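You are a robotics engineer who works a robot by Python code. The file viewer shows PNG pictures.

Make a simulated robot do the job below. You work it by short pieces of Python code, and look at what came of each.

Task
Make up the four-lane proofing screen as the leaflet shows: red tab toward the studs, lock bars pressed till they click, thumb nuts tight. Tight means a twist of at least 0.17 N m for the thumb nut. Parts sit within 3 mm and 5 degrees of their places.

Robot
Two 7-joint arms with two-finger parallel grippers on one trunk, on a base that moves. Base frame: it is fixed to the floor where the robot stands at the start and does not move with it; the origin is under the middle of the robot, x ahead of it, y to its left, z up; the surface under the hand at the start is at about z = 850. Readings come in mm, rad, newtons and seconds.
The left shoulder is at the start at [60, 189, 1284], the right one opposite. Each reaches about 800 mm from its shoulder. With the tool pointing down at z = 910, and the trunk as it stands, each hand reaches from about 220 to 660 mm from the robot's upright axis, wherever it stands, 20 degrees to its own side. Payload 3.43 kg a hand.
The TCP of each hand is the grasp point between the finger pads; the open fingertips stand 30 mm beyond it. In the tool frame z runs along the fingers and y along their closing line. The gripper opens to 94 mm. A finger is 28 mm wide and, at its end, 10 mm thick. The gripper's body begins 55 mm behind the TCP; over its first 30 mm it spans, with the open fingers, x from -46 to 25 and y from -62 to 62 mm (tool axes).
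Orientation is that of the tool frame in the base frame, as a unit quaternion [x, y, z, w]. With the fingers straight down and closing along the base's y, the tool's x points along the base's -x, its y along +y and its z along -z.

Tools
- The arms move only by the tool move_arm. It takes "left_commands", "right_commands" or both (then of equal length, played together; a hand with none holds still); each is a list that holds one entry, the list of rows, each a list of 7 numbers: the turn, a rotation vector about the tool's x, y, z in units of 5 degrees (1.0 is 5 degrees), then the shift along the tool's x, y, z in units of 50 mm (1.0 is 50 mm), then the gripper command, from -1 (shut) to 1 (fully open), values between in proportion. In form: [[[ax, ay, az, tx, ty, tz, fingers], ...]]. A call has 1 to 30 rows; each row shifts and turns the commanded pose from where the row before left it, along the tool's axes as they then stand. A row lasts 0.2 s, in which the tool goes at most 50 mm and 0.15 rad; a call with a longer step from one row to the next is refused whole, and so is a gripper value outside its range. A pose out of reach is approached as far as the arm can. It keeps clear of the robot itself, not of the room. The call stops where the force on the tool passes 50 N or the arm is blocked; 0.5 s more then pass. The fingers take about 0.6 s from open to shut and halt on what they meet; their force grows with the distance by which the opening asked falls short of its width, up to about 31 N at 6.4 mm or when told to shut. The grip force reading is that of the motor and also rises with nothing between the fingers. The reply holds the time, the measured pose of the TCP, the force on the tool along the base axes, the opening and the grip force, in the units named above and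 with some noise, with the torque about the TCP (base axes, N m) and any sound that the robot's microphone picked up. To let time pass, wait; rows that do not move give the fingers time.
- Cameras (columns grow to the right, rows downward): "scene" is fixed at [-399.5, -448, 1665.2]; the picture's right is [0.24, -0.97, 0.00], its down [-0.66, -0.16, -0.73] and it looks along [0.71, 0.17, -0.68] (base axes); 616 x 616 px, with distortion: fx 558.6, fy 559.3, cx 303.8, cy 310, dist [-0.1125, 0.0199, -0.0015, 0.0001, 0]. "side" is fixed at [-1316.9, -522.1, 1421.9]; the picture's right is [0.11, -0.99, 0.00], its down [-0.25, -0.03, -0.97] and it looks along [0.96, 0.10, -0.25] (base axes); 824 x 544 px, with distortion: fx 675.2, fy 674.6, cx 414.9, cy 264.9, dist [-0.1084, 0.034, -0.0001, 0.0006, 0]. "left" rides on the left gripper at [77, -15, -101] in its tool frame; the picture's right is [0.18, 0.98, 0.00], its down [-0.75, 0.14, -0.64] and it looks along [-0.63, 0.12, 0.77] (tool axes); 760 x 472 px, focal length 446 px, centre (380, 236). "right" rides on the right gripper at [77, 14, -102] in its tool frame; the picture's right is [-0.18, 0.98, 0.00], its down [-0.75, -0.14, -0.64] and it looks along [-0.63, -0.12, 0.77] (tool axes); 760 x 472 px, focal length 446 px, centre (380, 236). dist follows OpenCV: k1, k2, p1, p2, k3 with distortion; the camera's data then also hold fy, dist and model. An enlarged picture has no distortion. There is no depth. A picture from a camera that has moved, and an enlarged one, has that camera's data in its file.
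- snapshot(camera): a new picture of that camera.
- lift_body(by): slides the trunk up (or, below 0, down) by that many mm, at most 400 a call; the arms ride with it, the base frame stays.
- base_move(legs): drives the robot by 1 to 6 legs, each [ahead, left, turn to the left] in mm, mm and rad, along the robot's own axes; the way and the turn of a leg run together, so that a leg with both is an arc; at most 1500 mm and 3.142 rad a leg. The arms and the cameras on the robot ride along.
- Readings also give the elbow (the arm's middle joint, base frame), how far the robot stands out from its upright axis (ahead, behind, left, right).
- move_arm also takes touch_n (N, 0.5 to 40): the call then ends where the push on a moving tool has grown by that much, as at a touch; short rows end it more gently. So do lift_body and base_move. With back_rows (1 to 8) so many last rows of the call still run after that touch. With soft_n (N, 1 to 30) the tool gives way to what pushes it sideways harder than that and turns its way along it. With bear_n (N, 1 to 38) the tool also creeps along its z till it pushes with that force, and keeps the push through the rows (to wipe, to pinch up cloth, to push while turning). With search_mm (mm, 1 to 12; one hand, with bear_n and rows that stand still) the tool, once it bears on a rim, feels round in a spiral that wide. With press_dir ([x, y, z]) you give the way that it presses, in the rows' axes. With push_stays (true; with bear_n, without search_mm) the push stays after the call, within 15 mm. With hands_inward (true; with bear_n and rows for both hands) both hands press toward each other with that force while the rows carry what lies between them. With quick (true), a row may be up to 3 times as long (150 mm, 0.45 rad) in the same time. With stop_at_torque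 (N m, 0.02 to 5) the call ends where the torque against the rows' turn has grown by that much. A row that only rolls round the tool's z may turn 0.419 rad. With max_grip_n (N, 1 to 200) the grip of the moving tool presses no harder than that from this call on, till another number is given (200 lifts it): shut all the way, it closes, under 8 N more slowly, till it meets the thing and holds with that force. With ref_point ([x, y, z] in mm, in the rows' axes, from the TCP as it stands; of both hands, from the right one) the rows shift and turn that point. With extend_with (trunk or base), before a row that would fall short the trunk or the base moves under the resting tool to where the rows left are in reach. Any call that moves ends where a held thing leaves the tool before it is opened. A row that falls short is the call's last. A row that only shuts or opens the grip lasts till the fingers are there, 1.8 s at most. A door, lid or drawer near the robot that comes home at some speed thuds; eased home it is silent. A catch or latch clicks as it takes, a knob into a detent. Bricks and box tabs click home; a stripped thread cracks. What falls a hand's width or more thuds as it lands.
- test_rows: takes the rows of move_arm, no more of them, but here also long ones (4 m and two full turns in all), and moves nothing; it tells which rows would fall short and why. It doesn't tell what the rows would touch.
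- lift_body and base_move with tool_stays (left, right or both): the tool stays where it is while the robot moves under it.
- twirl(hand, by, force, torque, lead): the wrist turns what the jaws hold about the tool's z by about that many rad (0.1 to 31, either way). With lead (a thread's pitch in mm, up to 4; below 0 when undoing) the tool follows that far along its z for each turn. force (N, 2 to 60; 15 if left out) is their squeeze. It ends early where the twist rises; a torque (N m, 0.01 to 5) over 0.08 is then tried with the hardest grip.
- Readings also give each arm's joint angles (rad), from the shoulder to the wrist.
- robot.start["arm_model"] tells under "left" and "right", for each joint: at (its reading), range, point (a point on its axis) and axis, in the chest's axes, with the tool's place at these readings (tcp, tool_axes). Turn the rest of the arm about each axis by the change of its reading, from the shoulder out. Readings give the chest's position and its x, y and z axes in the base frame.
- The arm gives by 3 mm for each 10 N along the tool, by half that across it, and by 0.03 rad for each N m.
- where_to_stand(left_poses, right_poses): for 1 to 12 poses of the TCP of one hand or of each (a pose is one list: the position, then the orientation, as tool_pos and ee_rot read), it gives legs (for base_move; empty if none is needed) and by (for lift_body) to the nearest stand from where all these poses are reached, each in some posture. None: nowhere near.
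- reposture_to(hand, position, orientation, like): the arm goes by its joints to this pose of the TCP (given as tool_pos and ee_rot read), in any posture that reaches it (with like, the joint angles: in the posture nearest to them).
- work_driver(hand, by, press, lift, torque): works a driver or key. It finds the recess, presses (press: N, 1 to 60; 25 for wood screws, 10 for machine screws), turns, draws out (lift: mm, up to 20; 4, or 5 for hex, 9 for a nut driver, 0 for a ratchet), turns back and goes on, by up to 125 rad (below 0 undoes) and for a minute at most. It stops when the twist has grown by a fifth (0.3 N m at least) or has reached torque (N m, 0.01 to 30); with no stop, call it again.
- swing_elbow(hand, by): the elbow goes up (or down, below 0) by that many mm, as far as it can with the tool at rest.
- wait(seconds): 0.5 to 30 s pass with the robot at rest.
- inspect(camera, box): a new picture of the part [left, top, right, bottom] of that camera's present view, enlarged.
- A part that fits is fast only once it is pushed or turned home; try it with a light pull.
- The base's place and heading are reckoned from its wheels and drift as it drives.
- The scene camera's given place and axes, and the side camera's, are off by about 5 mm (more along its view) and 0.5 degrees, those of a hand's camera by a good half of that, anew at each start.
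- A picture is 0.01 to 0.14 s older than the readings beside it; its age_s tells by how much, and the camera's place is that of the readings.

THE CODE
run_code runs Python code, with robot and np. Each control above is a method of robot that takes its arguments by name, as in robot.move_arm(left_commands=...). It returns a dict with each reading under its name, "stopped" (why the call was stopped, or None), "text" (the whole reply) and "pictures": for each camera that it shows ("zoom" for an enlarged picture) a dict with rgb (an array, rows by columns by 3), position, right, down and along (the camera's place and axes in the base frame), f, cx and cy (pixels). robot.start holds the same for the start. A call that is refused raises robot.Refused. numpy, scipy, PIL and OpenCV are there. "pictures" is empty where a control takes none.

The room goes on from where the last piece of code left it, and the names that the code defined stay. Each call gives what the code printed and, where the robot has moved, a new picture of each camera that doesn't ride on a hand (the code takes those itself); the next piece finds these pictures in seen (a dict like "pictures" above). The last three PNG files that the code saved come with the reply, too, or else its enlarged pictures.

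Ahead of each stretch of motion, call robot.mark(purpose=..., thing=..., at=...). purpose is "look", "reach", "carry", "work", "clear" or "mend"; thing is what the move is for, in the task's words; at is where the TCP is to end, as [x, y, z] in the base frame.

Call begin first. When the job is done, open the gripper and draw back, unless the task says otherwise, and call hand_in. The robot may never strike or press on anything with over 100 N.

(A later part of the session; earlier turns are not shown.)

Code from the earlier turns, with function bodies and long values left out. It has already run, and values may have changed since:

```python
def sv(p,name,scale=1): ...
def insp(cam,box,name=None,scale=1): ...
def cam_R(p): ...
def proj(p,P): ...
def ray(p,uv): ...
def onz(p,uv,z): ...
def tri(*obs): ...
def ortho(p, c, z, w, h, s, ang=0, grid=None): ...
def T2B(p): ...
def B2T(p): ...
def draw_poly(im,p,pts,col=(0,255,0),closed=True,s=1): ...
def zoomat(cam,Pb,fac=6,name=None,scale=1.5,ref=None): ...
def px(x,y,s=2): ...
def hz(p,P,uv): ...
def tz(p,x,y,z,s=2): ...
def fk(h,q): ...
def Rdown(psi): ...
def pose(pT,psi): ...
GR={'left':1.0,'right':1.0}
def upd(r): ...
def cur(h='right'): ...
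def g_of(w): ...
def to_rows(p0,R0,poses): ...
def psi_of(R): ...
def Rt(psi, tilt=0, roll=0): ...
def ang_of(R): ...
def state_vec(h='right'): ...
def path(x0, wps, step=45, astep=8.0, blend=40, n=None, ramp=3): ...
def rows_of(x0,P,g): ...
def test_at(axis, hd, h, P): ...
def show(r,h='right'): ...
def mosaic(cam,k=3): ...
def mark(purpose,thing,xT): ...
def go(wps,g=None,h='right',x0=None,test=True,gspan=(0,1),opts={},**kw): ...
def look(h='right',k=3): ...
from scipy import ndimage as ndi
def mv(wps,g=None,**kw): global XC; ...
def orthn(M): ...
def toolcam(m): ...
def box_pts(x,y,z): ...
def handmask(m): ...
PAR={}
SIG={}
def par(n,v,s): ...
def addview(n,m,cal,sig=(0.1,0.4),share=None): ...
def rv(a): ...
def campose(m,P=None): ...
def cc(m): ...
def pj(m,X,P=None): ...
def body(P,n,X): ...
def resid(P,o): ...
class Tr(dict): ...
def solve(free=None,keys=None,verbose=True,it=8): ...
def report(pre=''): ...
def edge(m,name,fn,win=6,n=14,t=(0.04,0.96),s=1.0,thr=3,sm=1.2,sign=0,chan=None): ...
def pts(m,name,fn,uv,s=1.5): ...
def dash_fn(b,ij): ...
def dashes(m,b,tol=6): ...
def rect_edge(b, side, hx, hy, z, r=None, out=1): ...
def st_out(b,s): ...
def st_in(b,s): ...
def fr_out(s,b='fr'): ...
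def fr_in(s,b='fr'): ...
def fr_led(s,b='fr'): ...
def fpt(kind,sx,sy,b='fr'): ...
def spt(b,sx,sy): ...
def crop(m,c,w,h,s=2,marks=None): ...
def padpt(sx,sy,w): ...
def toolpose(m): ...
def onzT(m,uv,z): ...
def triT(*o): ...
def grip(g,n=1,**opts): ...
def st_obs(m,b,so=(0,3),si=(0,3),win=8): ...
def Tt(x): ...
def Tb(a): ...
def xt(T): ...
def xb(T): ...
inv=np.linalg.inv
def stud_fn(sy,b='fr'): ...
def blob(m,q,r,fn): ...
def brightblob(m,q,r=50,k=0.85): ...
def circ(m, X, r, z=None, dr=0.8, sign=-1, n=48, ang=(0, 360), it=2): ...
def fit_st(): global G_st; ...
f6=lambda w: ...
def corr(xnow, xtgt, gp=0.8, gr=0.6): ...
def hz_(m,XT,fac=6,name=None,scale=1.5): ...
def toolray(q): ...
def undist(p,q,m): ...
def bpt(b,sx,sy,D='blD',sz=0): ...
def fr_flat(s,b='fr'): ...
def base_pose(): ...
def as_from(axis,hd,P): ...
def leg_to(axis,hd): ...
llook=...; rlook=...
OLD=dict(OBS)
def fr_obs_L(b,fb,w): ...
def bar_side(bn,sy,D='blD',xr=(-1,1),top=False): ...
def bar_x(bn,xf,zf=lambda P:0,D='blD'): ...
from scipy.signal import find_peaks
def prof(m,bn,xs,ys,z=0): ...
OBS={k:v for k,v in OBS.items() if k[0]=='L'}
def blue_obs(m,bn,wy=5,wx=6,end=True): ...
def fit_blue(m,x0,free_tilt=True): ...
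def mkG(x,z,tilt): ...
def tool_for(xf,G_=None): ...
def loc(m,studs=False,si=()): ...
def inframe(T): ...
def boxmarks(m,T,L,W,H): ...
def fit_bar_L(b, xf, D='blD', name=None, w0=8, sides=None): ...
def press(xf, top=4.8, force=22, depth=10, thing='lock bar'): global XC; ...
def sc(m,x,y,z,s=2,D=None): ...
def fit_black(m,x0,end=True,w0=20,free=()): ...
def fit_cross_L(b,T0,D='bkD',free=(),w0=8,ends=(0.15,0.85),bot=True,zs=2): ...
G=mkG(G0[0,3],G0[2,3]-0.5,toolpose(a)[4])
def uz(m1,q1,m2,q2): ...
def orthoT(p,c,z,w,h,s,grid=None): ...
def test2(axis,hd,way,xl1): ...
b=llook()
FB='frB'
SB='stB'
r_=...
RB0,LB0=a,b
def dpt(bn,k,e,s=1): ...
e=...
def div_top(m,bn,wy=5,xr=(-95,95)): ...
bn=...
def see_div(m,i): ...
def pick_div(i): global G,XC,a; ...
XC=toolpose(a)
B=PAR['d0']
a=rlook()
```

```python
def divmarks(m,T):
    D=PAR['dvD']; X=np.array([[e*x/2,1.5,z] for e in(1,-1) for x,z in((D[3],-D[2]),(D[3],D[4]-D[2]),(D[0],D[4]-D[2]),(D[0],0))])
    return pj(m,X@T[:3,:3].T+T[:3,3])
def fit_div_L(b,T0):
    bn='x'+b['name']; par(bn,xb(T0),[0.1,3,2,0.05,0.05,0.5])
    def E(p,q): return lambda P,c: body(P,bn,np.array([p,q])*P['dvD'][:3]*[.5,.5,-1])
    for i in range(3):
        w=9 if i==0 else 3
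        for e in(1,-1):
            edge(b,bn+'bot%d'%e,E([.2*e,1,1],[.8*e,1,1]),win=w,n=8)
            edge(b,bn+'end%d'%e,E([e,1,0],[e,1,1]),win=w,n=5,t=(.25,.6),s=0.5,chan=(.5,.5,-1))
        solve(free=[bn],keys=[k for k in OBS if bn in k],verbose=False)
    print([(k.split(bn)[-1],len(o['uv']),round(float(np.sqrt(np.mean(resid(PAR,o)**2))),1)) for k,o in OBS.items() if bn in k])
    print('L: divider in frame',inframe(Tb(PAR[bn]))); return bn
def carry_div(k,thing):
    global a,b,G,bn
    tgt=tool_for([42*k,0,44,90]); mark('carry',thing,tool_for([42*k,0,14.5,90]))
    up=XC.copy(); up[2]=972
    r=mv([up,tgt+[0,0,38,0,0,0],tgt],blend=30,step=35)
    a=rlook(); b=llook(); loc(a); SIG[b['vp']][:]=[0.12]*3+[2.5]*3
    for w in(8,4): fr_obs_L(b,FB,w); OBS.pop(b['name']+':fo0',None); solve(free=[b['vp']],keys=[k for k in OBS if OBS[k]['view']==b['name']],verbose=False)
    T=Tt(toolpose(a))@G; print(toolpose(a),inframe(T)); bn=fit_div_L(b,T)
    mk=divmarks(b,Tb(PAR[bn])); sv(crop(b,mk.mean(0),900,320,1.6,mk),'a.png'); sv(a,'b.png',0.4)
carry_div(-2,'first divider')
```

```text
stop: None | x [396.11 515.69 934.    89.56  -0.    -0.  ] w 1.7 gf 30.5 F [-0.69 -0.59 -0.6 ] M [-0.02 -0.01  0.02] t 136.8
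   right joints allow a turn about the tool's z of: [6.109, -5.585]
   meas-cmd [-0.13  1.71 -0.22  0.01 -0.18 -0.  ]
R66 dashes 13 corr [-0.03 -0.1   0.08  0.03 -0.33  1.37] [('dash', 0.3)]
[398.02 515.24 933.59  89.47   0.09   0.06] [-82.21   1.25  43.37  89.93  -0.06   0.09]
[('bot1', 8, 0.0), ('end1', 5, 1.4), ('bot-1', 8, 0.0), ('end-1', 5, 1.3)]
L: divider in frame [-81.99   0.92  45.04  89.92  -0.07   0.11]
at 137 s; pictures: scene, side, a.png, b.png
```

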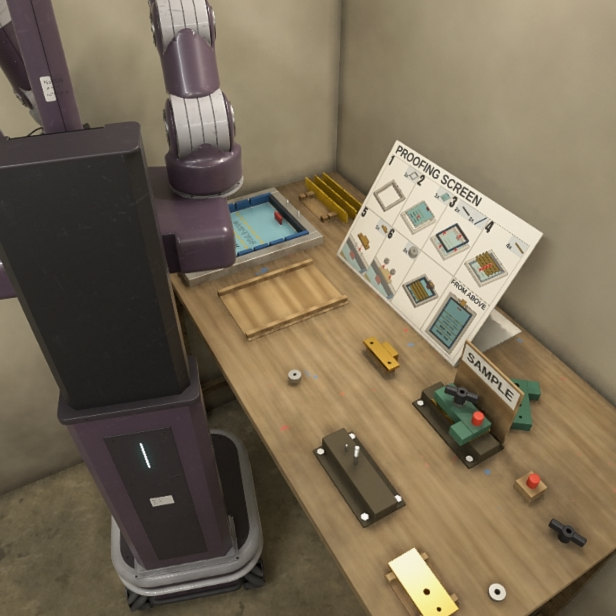

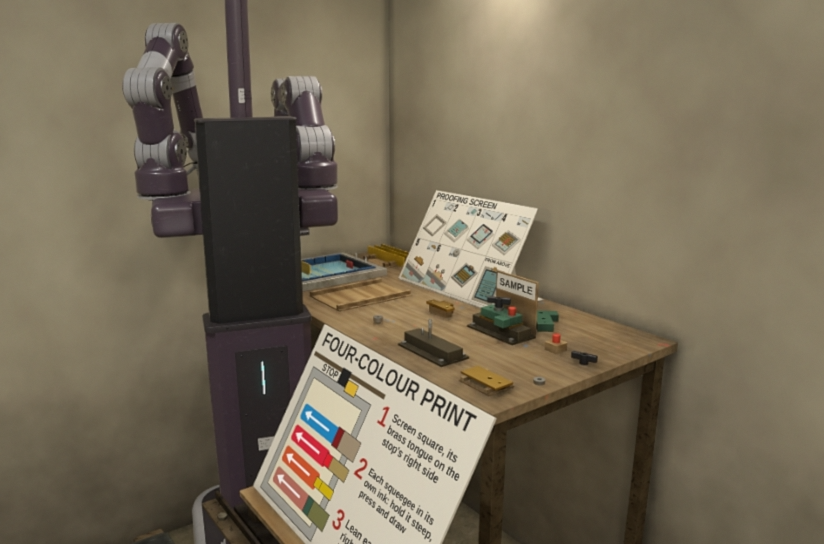

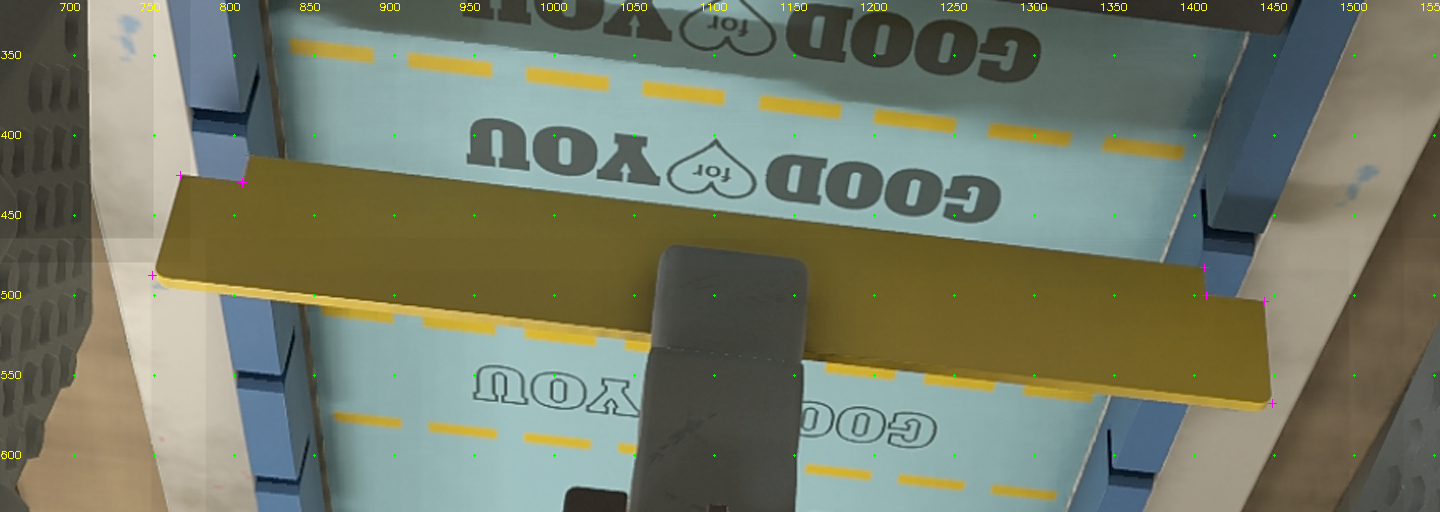

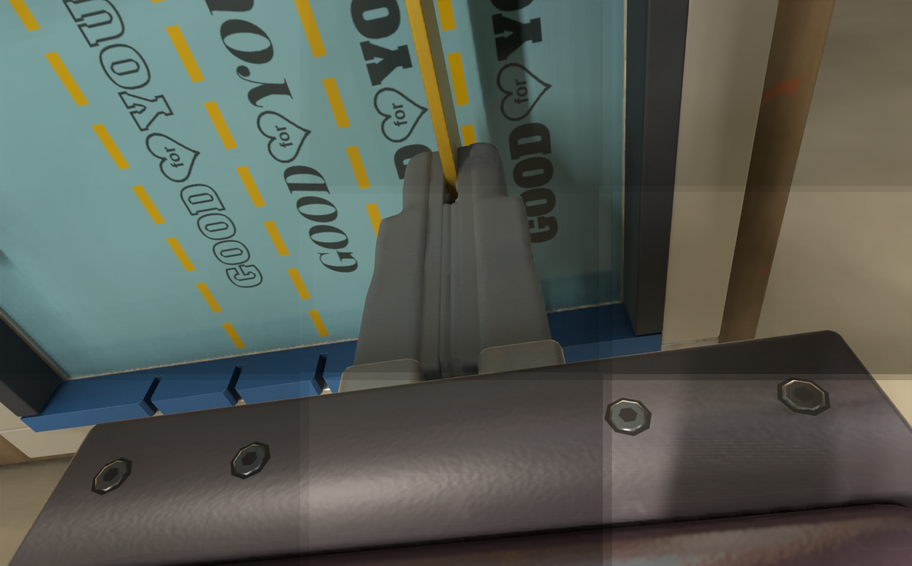

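```python
def lower_div(k):
    global a,G
    xl_=inframe(Tb(PAR[bn])); xf=inframe(Tt(toolpose(a))@G); G[0,3]-=xl_[1]-xf[1]; G[2,3]-=0.5*(xl_[2]-xf[2])
    xf=inframe(Tt(toolpose(a))@G); d=np.array([0.85*(42*k-0.1-xf[0]),-0.85*xf[1],0,0.5*(90-xf[3]),0,0])
    r=mv([XC+d+[0,0,40-xf[2],0,0,0],XC+d+[0,0,31.8-xf[2],0,0,0]],step=2.5,ramp=1,blend=1,opts=dict(touch_n=3))
    a=rlook(); loc(a); xf=inframe(Tt(toolpose(a))@G); print(xf); assert r['stopped'] is None and abs(xf[0]-42*k)<2.2
    d=np.array([0.85*(42*k-0.1-xf[0]),-0.85*xf[1],0,0.5*(90-xf[3]),0,0])
    r=mv([XC+d+[0,0,-1.5,0,0,0],XC+d+[0,0,9.5-xf[2],0,0,0]],step=2,ramp=1,blend=0.5,opts=dict(touch_n=10))
    a=rlook(); loc(a); xf=inframe(Tt(toolpose(a))@G); print(xf)
    return r,xf
r,xf=lower_div(-2)
def lview():
    b=llook(); SIG[b['vp']][:]=[0.12]*3+[2.5]*3
    for w in(8,4): fr_obs_L(b,FB,w); OBS.pop(b['name']+':fo0',None); solve(free=[b['vp']],keys=[k for k in OBS if OBS[k]['view']==b['name']],verbose=False)
    return b
b=lview(); mk=divmarks(b,Tt(toolpose(a))@G); sv(crop(b,mk.mean(0),800,280,2,mk),'a.png')
```

```text
stop: None | x [394.86 513.03 921.6   89.56  -0.    -0.  ] w 1.7 gf 30.9 F [-0.07 -0.07 -0.4 ] M [-0.01  0.01 -0.02] t 138.4
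   right joints allow a turn about the tool's z of: [5.934, -5.585]
   meas-cmd [ 0.23 -0.17 -0.22 -0.02 -0.18 -0.  ]
R68 dashes 12 corr [-0.02 -0.06 -0.01 -0.61  0.34  1.13] [('dash', 0.3)]
[-84.31  -0.12  31.4   89.96  -0.08   0.11]
stop: stopped in row 11 (right hand): the force on the tool changed by as much as was asked; the commanded pose now lies on the row's line, as far along as the tool got | x [394.82 514.3  904.5   89.56  -0.04   0.11] w 1.7 gf 31.0 F [-0.19  1.41 -0.4 ] M [ 0.05 -0.01  0.  ] t 141.3
   right joints allow a turn about the tool's z of: [5.934, -5.585] / stopped in row 11 (right hand): the force on the tool changed by as much as was asked; the commanded pose now lies on the row's line, as far along as the tool got
   meas-cmd [ 0.01  1.    4.59 -0.04 -0.23  0.11]
R69 dashes 9 corr [ 0.   -0.09 -0.02  0.68 -0.04  0.65] [('dash', 0.6)]
[-84.42   0.16  13.8   89.99  -0.14   0.14]
at 141 s; pictures: scene, side, a.png
```

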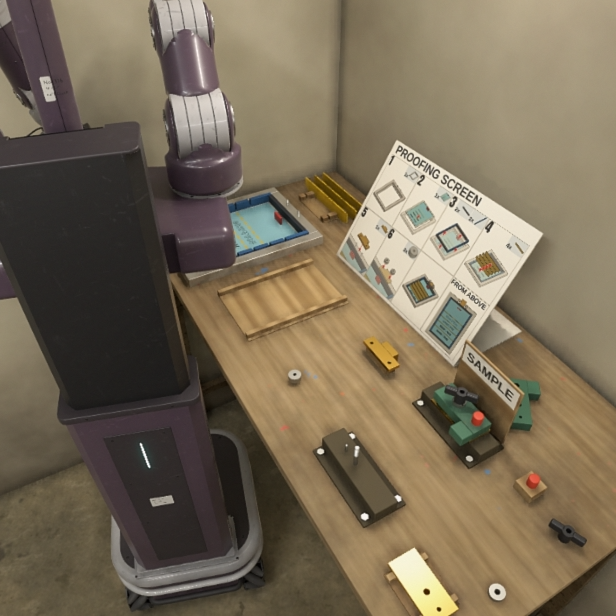

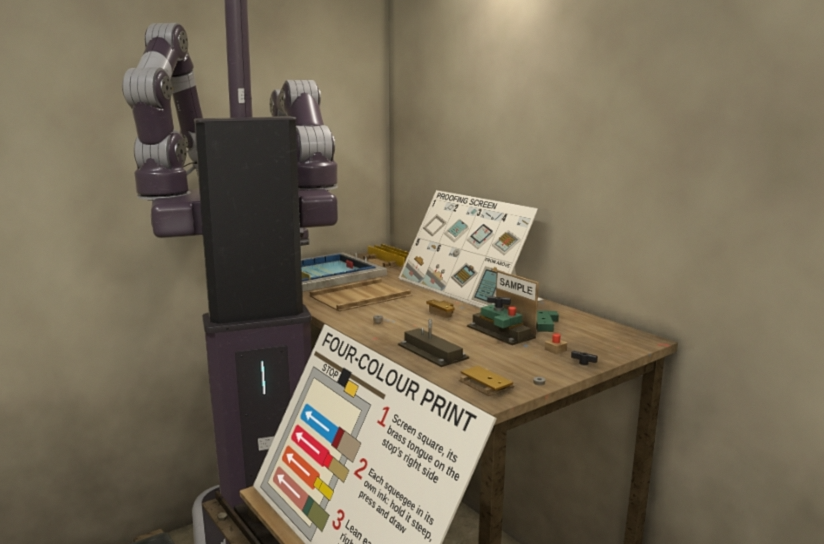

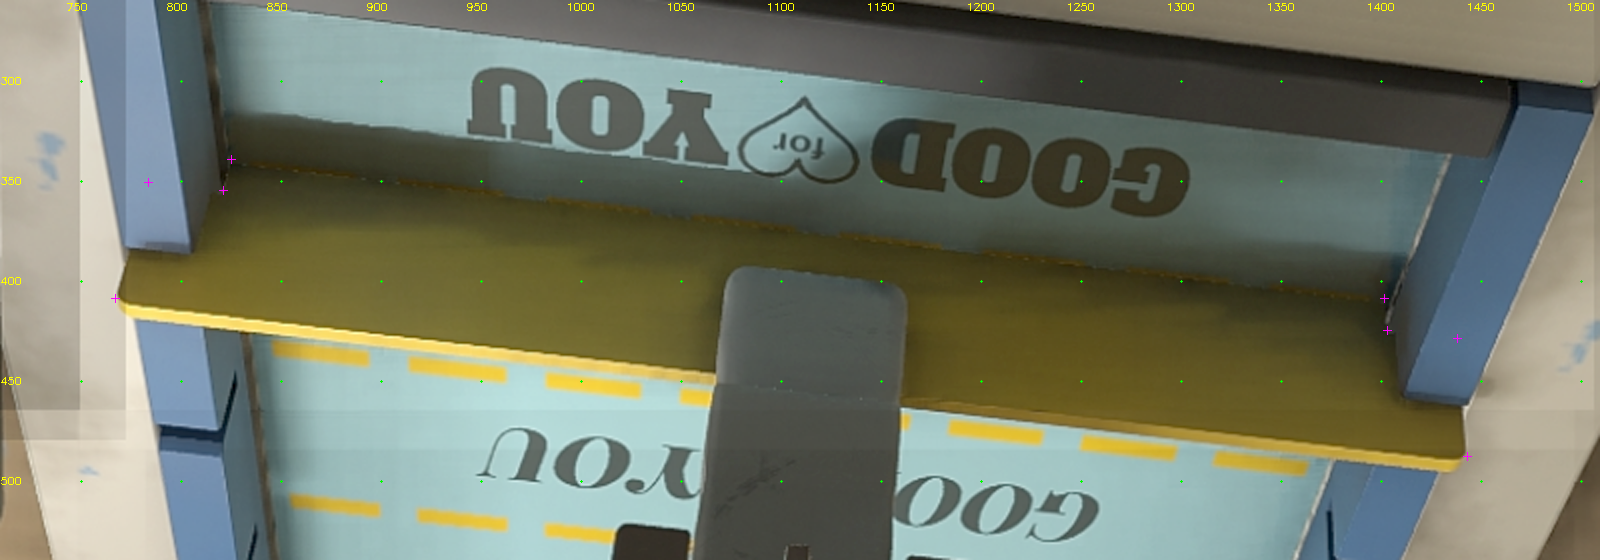

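```python
def next_div(i,prev,thing):
    global XC
    XC=toolpose(a); mark('clear',prev,XC+[0,0,50,0,0,0]); grip(g_of(14))
    B=PAR['d%d'%i]; mark('reach',thing,[B[0],B[1],903.5])
    up=XC.copy(); up[2]=960
    mv([up,[B[0],B[1],960,B[3]],[B[0],B[1],932,B[3]]],g=g_of(22),gspan=(0.3,0.7),blend=28,step=40)
for i in(1,2,3): PAR['d%d'%i][2]=886.4; PAR['d%d'%i][1]=520.97-0.28*i; PAR['d%d'%i][0]=718.6+28*i
next_div(1,'first divider','second divider'); pick_div(1); carry_div(-1,'second divider')
```

```text
stop: None | x [394.62 513.94 904.    89.56  -0.    -0.  ] w 14.0 gf 0.1 F [ 0.58 -0.26  0.5 ] M [-0.02  0.01 -0.02] t 142.0
   right joints allow a turn about the tool's z of: [5.934, -5.585]
stop: None | x [745.6  518.91 933.1   89.56   0.08  -0.21] w 21.7 gf 0.1 F [ 0.66 -0.76 -0.5 ] M [0.   0.   0.01] t 145.1
   right joints allow a turn about the tool's z of: [4.014, -1.92]
   meas-cmd [-1.   -1.78  1.1   0.13  0.08 -0.21]
divider 6 [747.22 520.69 886.4   89.45] in tool [-0.17  0.23 46.3 ] [747.56 520.38 932.69  89.44   0.16  -0.15]
stop: None | x [746.09 521.05 902.5   89.56   0.12  -0.32] w 15.6 gf 0.0 F [ 0.19  0.5  -0.2 ] M [0.01 0.03 0.03] t 147.4
   right joints allow a turn about the tool's z of: [4.014, -1.92]
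   meas-cmd [-1.13  0.36 -1.    0.11  0.12 -0.32]
divider 6 [745.68 520.69 886.4   89.51] in tool [ 0.06  0.34 19.03] [746.07 520.73 905.43  89.57   0.04  -0.16]
stop: None | x [746.71 521.42 903.4   89.71  -0.26   0.02] w 1.7 gf 30.7 F [ 0.11 -1.2   0.1 ] M [0.01 0.   0.  ] t 147.9
   right joints allow a turn about the tool's z of: [4.014, -1.92]
stop: None | x [437.68 510.56 934.9   89.56  -0.    -0.  ] w 1.7 gf 30.5 F [ 0.85 -0.11  0.  ] M [ 0.03  0.   -0.01] t 151.1
   right joints allow a turn about the tool's z of: [6.109, -5.411]
   meas-cmd [-0.55 -2.37 -1.24  0.01 -0.04  0.  ]
R73 dashes 8 corr [-0.05 -0.08  0.05 -0.26  0.5   0.18] [('dash', 0.3)]
[438.96 511.79 934.36  89.51   0.11   0.02] [-41.26  -1.11  42.22  89.97  -0.02  -0.07]
[('bot1', 8, 0.0), ('end1', 5, 1.0), ('bot-1', 8, 0.1), ('end-1', 5, 1.0)]
L: divider in frame [-41.1   -2.08  45.1   89.96  -0.03  -0.08]
at 151 s; pictures: scene, side, a.png, b.png
```

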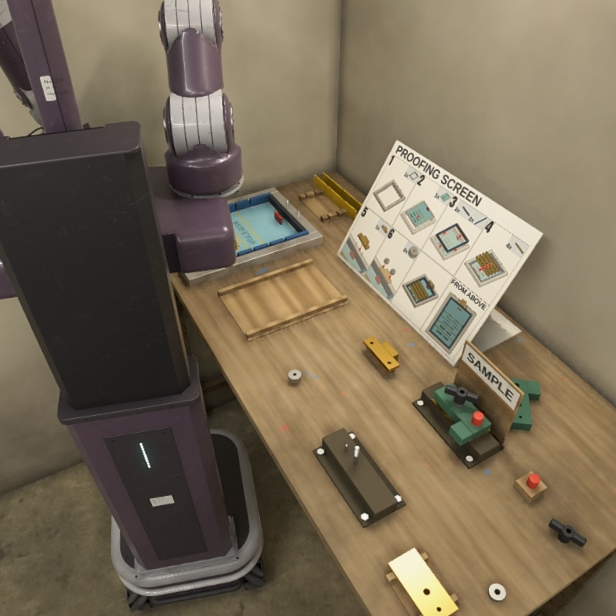

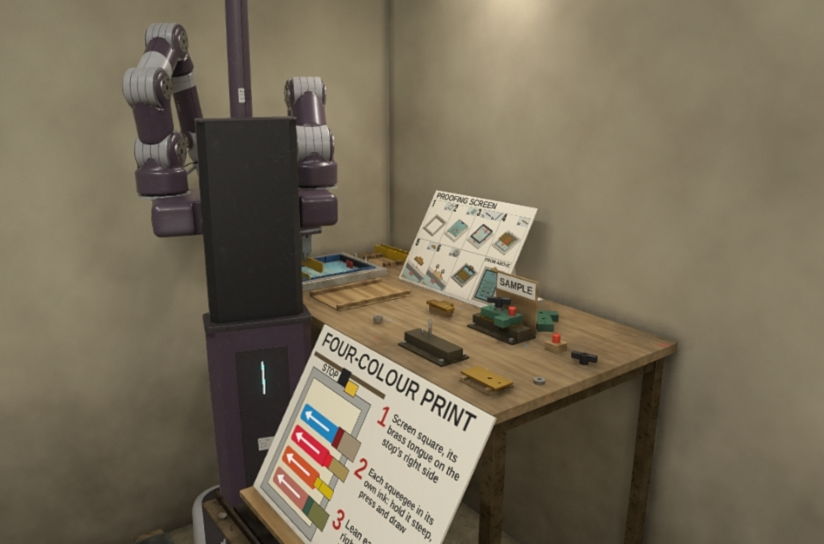

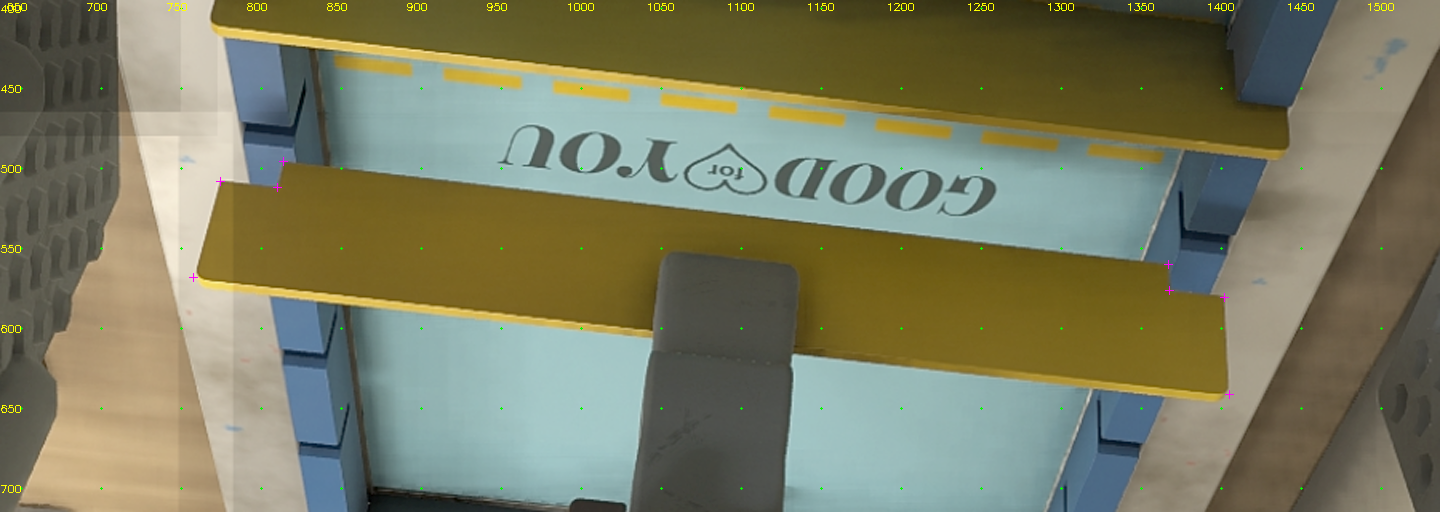

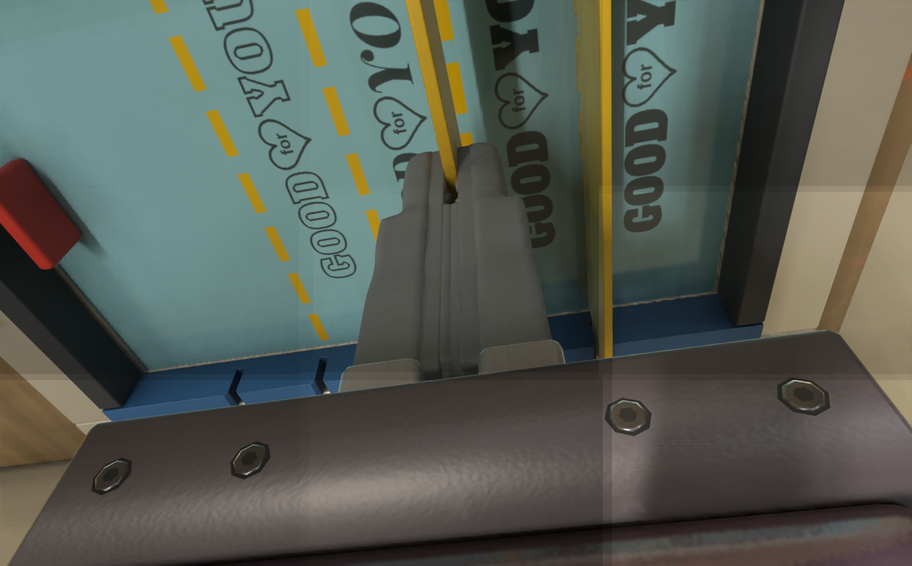

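```python
G[2,3]=17.3
r,xf=lower_div(-1)
b=lview(); mk=divmarks(b,Tt(toolpose(a))@G); sv(crop(b,mk.mean(0),800,280,1.8,mk),'a.png')
```

```text
stop: None | x [436.32 513.2  922.6   89.31   0.21   0.08] w 1.7 gf 31.1 F [ 1.26  0.33 -0.3 ] M [ 0.07 -0.05 -0.11] t 152.8
   right joints allow a turn about the tool's z of: [6.109, -5.411]
   meas-cmd [-1.2  -1.5  -0.81 -0.26  0.17  0.08]
R75 dashes 7 corr [-0.01 -0.06  0.05 -0.87  0.06  1.2 ] [('dash', 0.3)]
[-43.23   1.21  32.72  89.7   -0.14  -0.16]
stop: stopped in row 12 (right hand): the force on the tool changed by as much as was asked; the commanded pose now lies on the row's line, as far along as the tool got | x [437.11 512.88 904.1   89.67  -0.15   0.07] w 1.7 gf 30.4 F [-0.21 -0.08 -0.9 ] M [ 0.    0.   -0.03] t 155.7
   right joints allow a turn about the tool's z of: [6.109, -5.411] / stopped in row 12 (right hand): the force on the tool changed by as much as was asked; the commanded pose now lies on the row's line, as far along as the tool got
   meas-cmd [-1.38 -0.8   3.91 -0.04 -0.19  0.07]
R76 dashes 6 corr [-0.01 -0.03  0.05 -0.61 -0.65 -0.04] [('dash', 0.3)]
[-42.26   0.3   14.15  90.05  -0.07   0.1 ]
at 156 s; pictures: scene, side, a.png
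```

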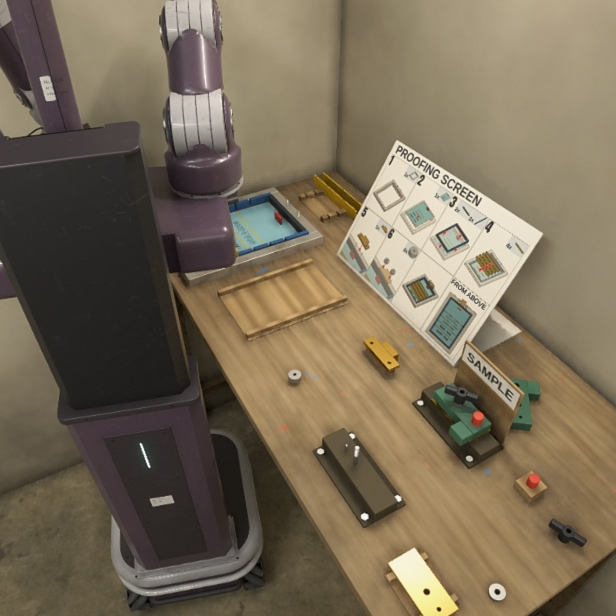

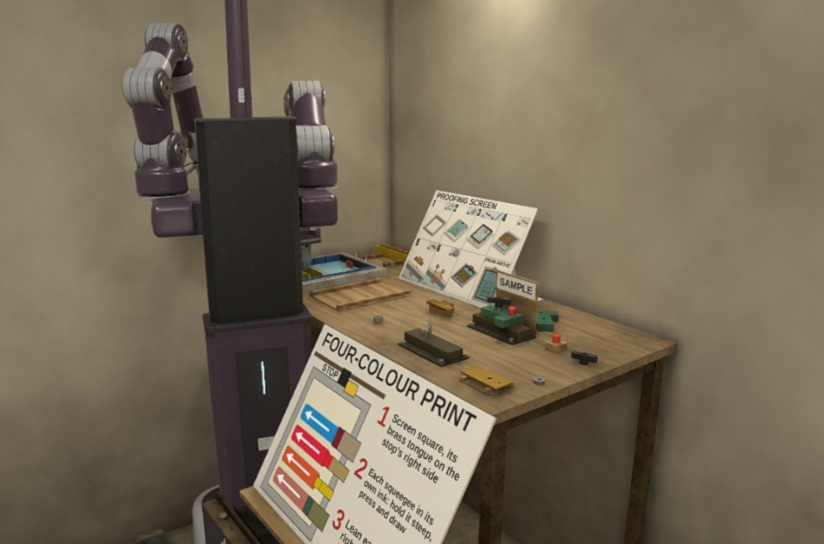

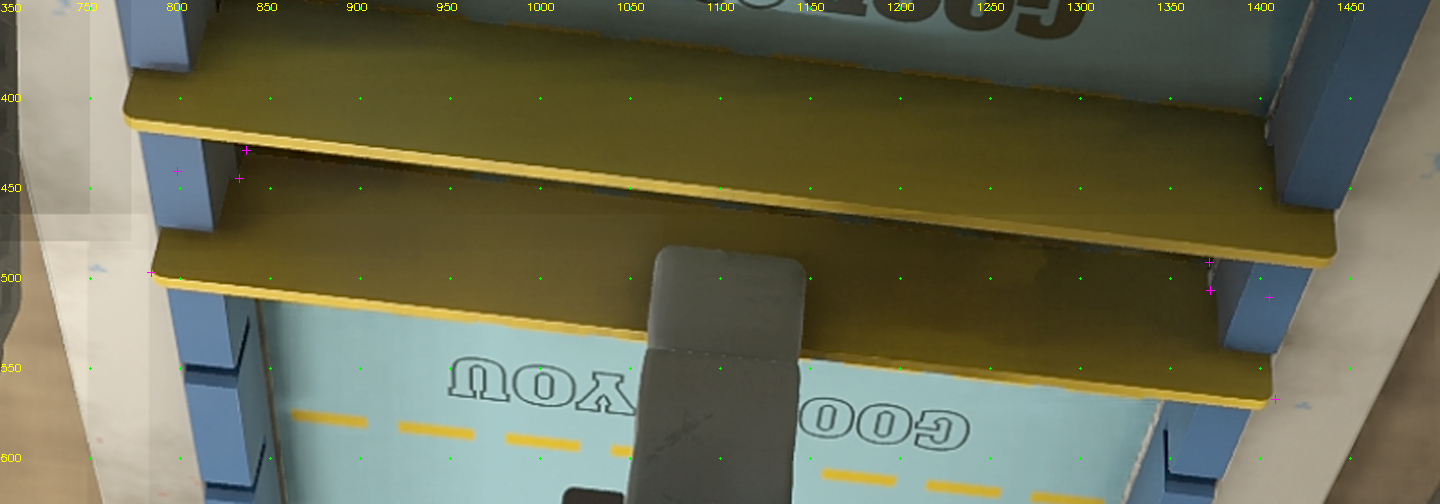

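```python
def lower_div(k,g1=0.6):
    global a,G
    xl_=inframe(Tb(PAR[bn])); xf=inframe(Tt(toolpose(a))@G); G[0,3]-=xl_[1]-xf[1]; G[2,3]-=(xl_[2]-0.7-xf[2])
    xf=inframe(Tt(toolpose(a))@G); d=np.array([g1*(42*k-0.2-xf[0]),-g1*xf[1],0,0.5*(90-xf[3]),0,0])
    r=mv([XC+d+[0,0,40-xf[2],0,0,0],XC+d+[0,0,31.8-xf[2],0,0,0]],step=2.5,ramp=1,blend=1,opts=dict(touch_n=3))
    a=rlook(); loc(a); xf=inframe(Tt(toolpose(a))@G); print(xf); assert r['stopped'] is None and abs(xf[0]-42*k)<2.2
    d=np.array([0.85*(42*k-0.2-xf[0]),-0.85*xf[1],0,0.5*(90-xf[3]),0,0])
    r=mv([XC+d+[0,0,-1.5,0,0,0],XC+d+[0,0,9.5-xf[2],0,0,0]],step=2,ramp=1,blend=0.5,opts=dict(touch_n=10))
    a=rlook(); loc(a); xf=inframe(Tt(toolpose(a))@G); print(xf)
    return r,xf
next_div(2,'second divider','third divider'); pick_div(2); G[2,3]=0.5*(G[2,3]+17); carry_div(0,'third divider')
```

```text
stop: None | x [436.62 512.65 902.8   89.56  -0.21  -0.08] w 13.7 gf 0.0 F [-0.17 -1.21  0.3 ] M [ 0.02 -0.05  0.01] t 156.8
   right joints allow a turn about the tool's z of: [6.109, -5.411]
stop: None | x [774.16 519.62 931.9   89.81   0.17  -0.43] w 22.8 gf 0.1 F [ 0.24 -0.91 -0.2 ] M [-0.03  0.01  0.01] t 160.3
   right joints allow a turn about the tool's z of: [4.014, -1.92]
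   meas-cmd [-0.44 -0.79 -0.1   0.4   0.17 -0.43]
divider 4 [774.72 520.41 886.4   89.43] in tool [ 0.88  0.29 45.16] [775.35 521.14 931.55  89.71   0.18  -0.42]
stop: None | x [772.58 520.13 903.6   89.82  -0.17  -0.19] w 15.9 gf 0.0 F [-0.24  0.77  1.  ] M [-0.06 -0.02  0.02] t 161.9
   right joints allow a turn about the tool's z of: [4.014, -1.92]
   meas-cmd [-2.14 -0.28  0.1   0.38 -0.17 -0.19]
divider 7 [773.55 520.41 886.4   89.49] in tool [ 0.35 -0.62 16.32] [773.   520.77 902.72  89.72  -0.02  -0.26]
stop: None | x [772.94 520.07 903.5   89.45  -0.26   0.02] w 1.9 gf 30.9 F [-0.06 -0.21  0.5 ] M [0.03 0.04 0.01] t 162.5
   right joints allow a turn about the tool's z of: [4.014, -1.92]
stop: None | x [479.09 512.29 932.2   89.71   0.07   0.15] w 1.9 gf 31.0 F [-0.21 -0.08 -0.3 ] M [0.   0.   0.02] t 165.6
   right joints allow a turn about the tool's z of: [6.283, -5.236]
   meas-cmd [-1.15 -0.62 -1.56  0.16  0.08  0.15]
R80 dashes 1 corr [ 0.01  0.    0.   -0.23  0.9   0.24] [('dash', 0.0)]
[479.7  513.71 932.16  89.66   0.25   0.06] [-0.52  0.87 42.39 90.11 -0.06 -0.27]
[('bot1', 8, 0.0), ('end1', 5, 1.0), ('bot-1', 8, 0.0), ('end-1', 5, 1.0)]
L: divider in frame [-0.4   0.59 42.64 90.11 -0.06 -0.28]
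at 166 s; pictures: scene, side, a.png, b.png
```

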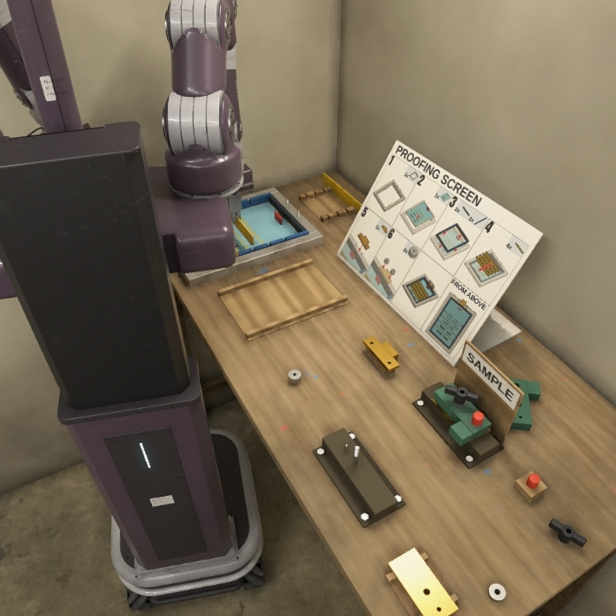

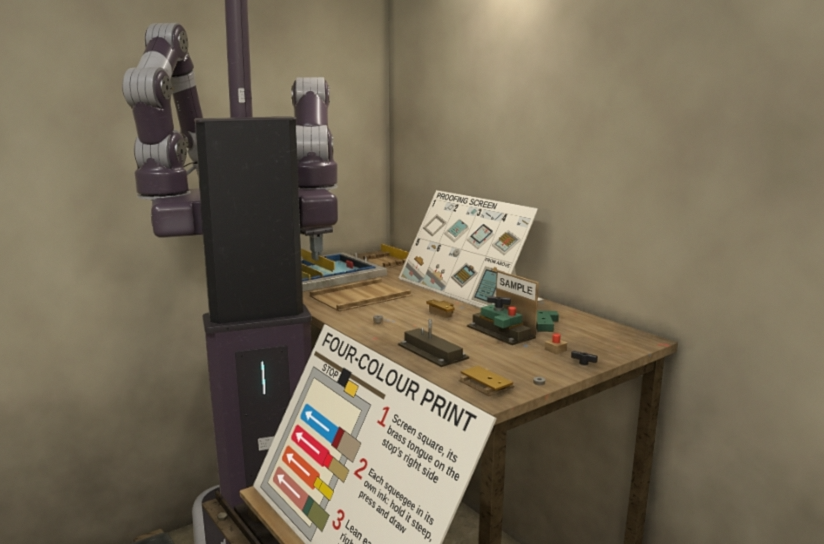

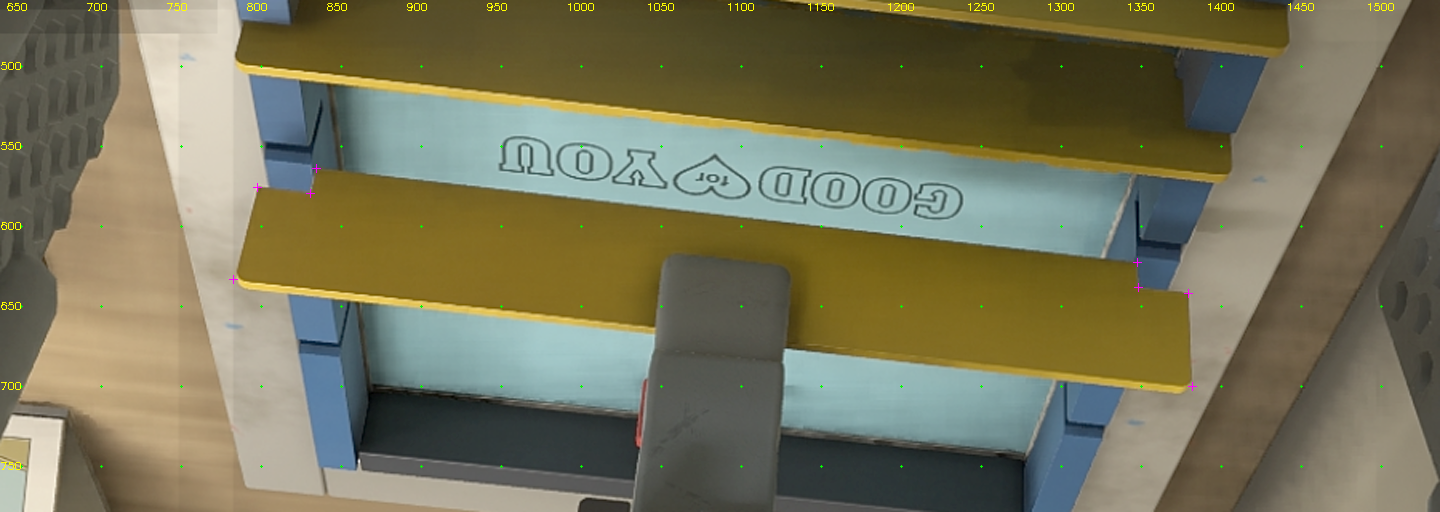

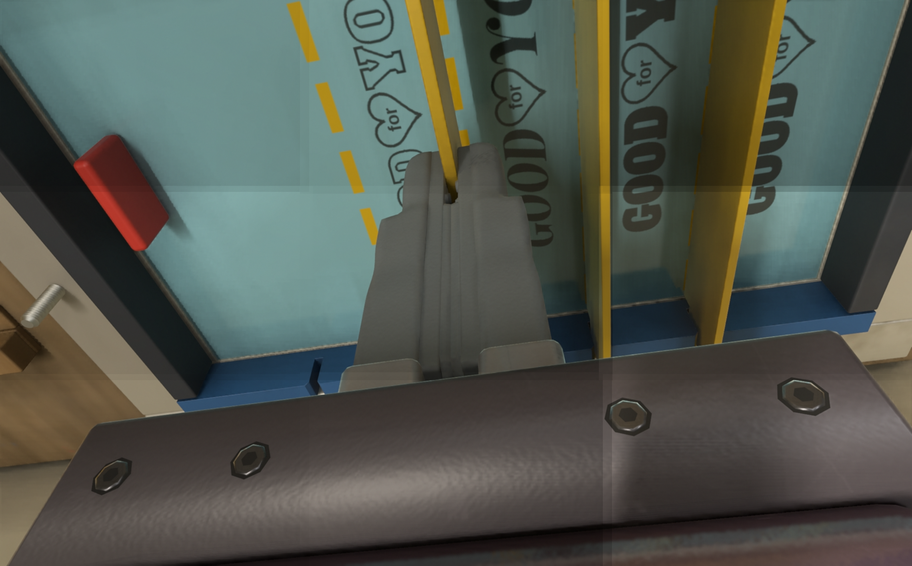

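```python
PLACED=[]
def placed(k,x): par('pd%d'%k,xb(Tb(PAR[FB])@Tb([x,0.2,14.2,90]))[:4],1); PLACED.append('pd%d'%k)
placed(-2,-84.3); placed(-1,-42.25)
loc0=loc
def loc(m,**kw):
    SIG[m['vp']][:]=[0.12]*3+[1.5]*3
    for i in range(2):
        for p in PLACED: div_top(m,p,wy=5 if i==0 else 2)
        dashes(m,SB); solve(free=[m['vp']],keys=[k for k in OBS if OBS[k]['view']==m['name']],verbose=False)
    loc0(m,**kw)
loc(a); print(inframe(Tt(toolpose(a))@G))
r,xf=lower_div(0)
b=lview(); mk=divmarks(b,Tt(toolpose(a))@G); sv(crop(b,mk.mean(0),800,280,1.8,mk),'a.png')
```

```text
R80 dashes 1 corr [ 0.02  0.09 -0.05 -0.2   0.66  1.18] [('dash', 0.1), ('pd-2t1', 0.5), ('pd-2t-1', 0.7), ('pd-1t1', 0.6), ('pd-1t-1', 0.5)]
[-0.28  1.29 41.54 90.01 -0.09 -0.28]
stop: None | x [478.31 512.19 924.2   89.71   0.07   0.15] w 1.9 gf 31.3 F [-0.32  0.98  0.2 ] M [-0.01 -0.    0.03] t 166.9
   right joints allow a turn about the tool's z of: [6.283, -5.236]
   meas-cmd [-1.97 -0.37  0.57  0.17  0.08  0.15]
R82 dashes 2 corr [ 0.04  0.08 -0.02 -1.12 -0.72  1.53] [('pd-2t1', 0.5), ('pd-2t-1', 0.7), ('pd-1t1', 0.5), ('pd-1t-1', 0.5), ('dash', 0.6)]
[-0.24  0.42 33.85 90.04 -0.15 -0.25]
stop: stopped in row 13 (right hand): the force on the tool changed by as much as was asked; the commanded pose now lies on the row's line, as far along as the tool got | x [478.49 511.21 904.    89.82  -0.11  -0.04] w 1.9 gf 30.9 F [ 0.02 -0.57  0.6 ] M [ 0.05  0.01 -0.02] t 170.2
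   right joints allow a turn about the tool's z of: [6.283, -5.236] / stopped in row 13 (right hand): the force on the tool changed by as much as was asked; the commanded pose now lies on the row's line, as far along as the tool got
   meas-cmd [-1.83 -0.99  4.73  0.29 -0.09 -0.04]
R83 dashes 2 corr [ 0.04  0.04  0.05  0.51 -0.57  2.35] [('pd-2t1', 0.4), ('pd-2t-1', 0.6), ('pd-1t1', 0.5), ('pd-1t-1', 0.4), ('dash', 0.1)]
[ 0.01 -0.29 14.06 90.05 -0.16  0.1 ]
at 170 s; pictures: scene, side, a.png
```

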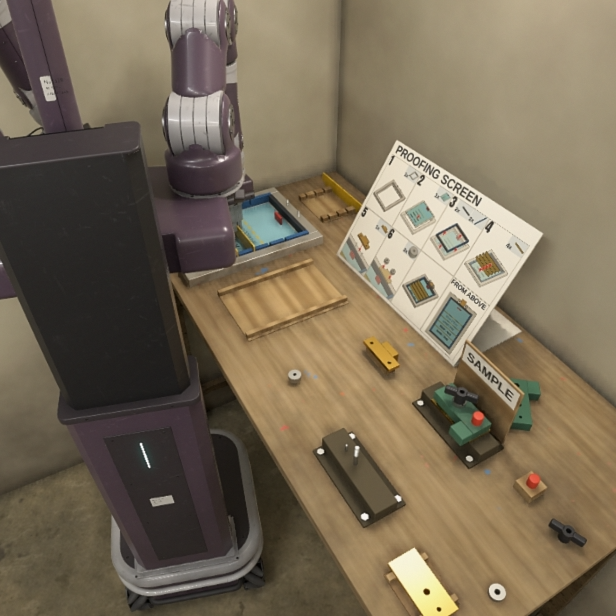

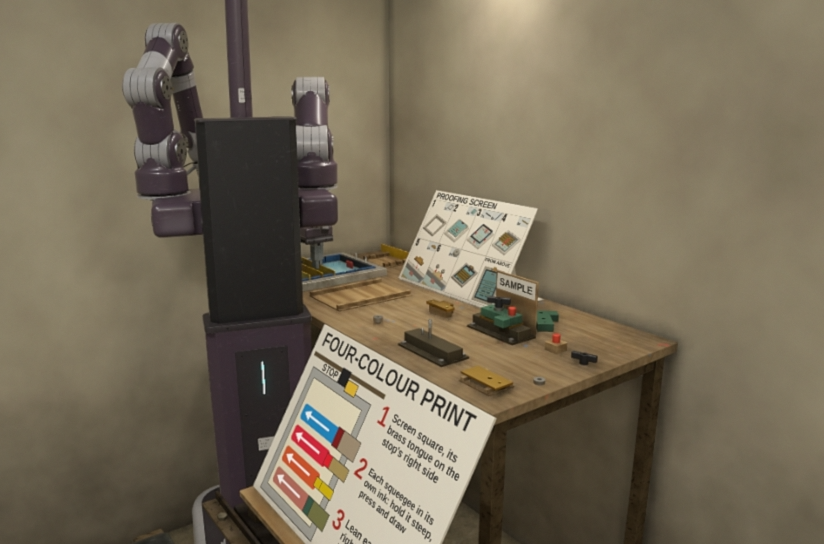

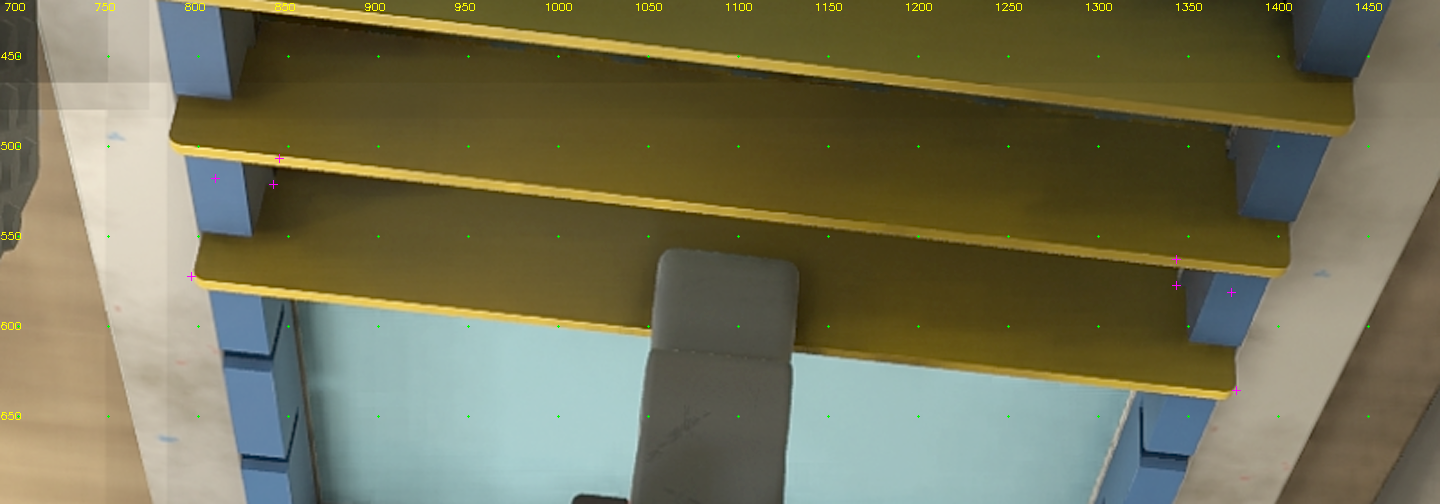

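```python
ce=onzT(RB0,px(122,508,.5),850); print('table corner',ce); assert ce[0]>864
placed(0,-0.1)
next_div(3,'third divider','fourth divider'); pick_div(3); G[2,3]=0.5*(G[2,3]+17); carry_div(1,'fourth divider')
```

```text
table corner [873.81 677.55 850.  ]
stop: None | x [479.09 512.01 903.8   89.82  -0.11  -0.04] w 13.8 gf 0.1 F [-0.11 -0.99 -0.1 ] M [ 0.02 -0.01 -0.02] t 171.3
   right joints allow a turn about the tool's z of: [6.283, -5.236]
stop: None | x [798.74 516.52 931.6   89.45  -0.    -0.  ] w 23.1 gf 0.0 F [ 0.   0.  -0.2] M [-0.    0.03 -0.03] t 174.3
   right joints allow a turn about the tool's z of: [4.014, -1.92]
   meas-cmd [-3.86 -3.61 -0.4   0.05 -0.   -0.  ]
divider 12 [803.01 520.13 886.4   89.5 ] in tool [-2.97 -2.04 44.97] [800.93 517.09 931.37  89.36   0.11   0.02]
stop: None | x [802.16 522.09 905.1   89.45  -0.07  -0.15] w 15.6 gf 0.0 F [-0.29  0.13 -0.3 ] M [-0.01 -0.04 -0.02] t 176.5
   right joints allow a turn about the tool's z of: [4.014, -1.92]
   meas-cmd [-0.85  1.96  1.6  -0.05 -0.07 -0.15]
divider 0 [802.6  520.13 886.4   89.41] in tool [ 1.49  1.42 17.84] [804.09 521.59 904.24  89.41   0.05  -0.18]
Traceback (most recent call last):
  File "code83", line 4, in <module>
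    next_div(3,'third divider','fourth divider'); pick_div(3); G[2,3]=0.5*(G[2,3]+17); carry_div(1,'fourth divider')
                                                  ~~~~~~~~^^^
  File "code76", line 12, in pick_div
    a=rlook(); B,G0=see_div(a,i); assert r['stopped'] is None and abs(G0[1,3])<3.5
                    ~~~~~~~^^^^^
  File "code76", line 5, in see_div
    G0=inv(Tt(toolpose(m)))@Tb(PAR[bn]); print('divider',n,PAR[bn],'in tool',G0[:3,3],toolpose(m)); assert n>=3
                                                                                                           ^^^^
AssertionError
at 177 s; pictures: scene, side, 1198_zoom.png, 1199_zoom.png, 1200_zoom.png
```

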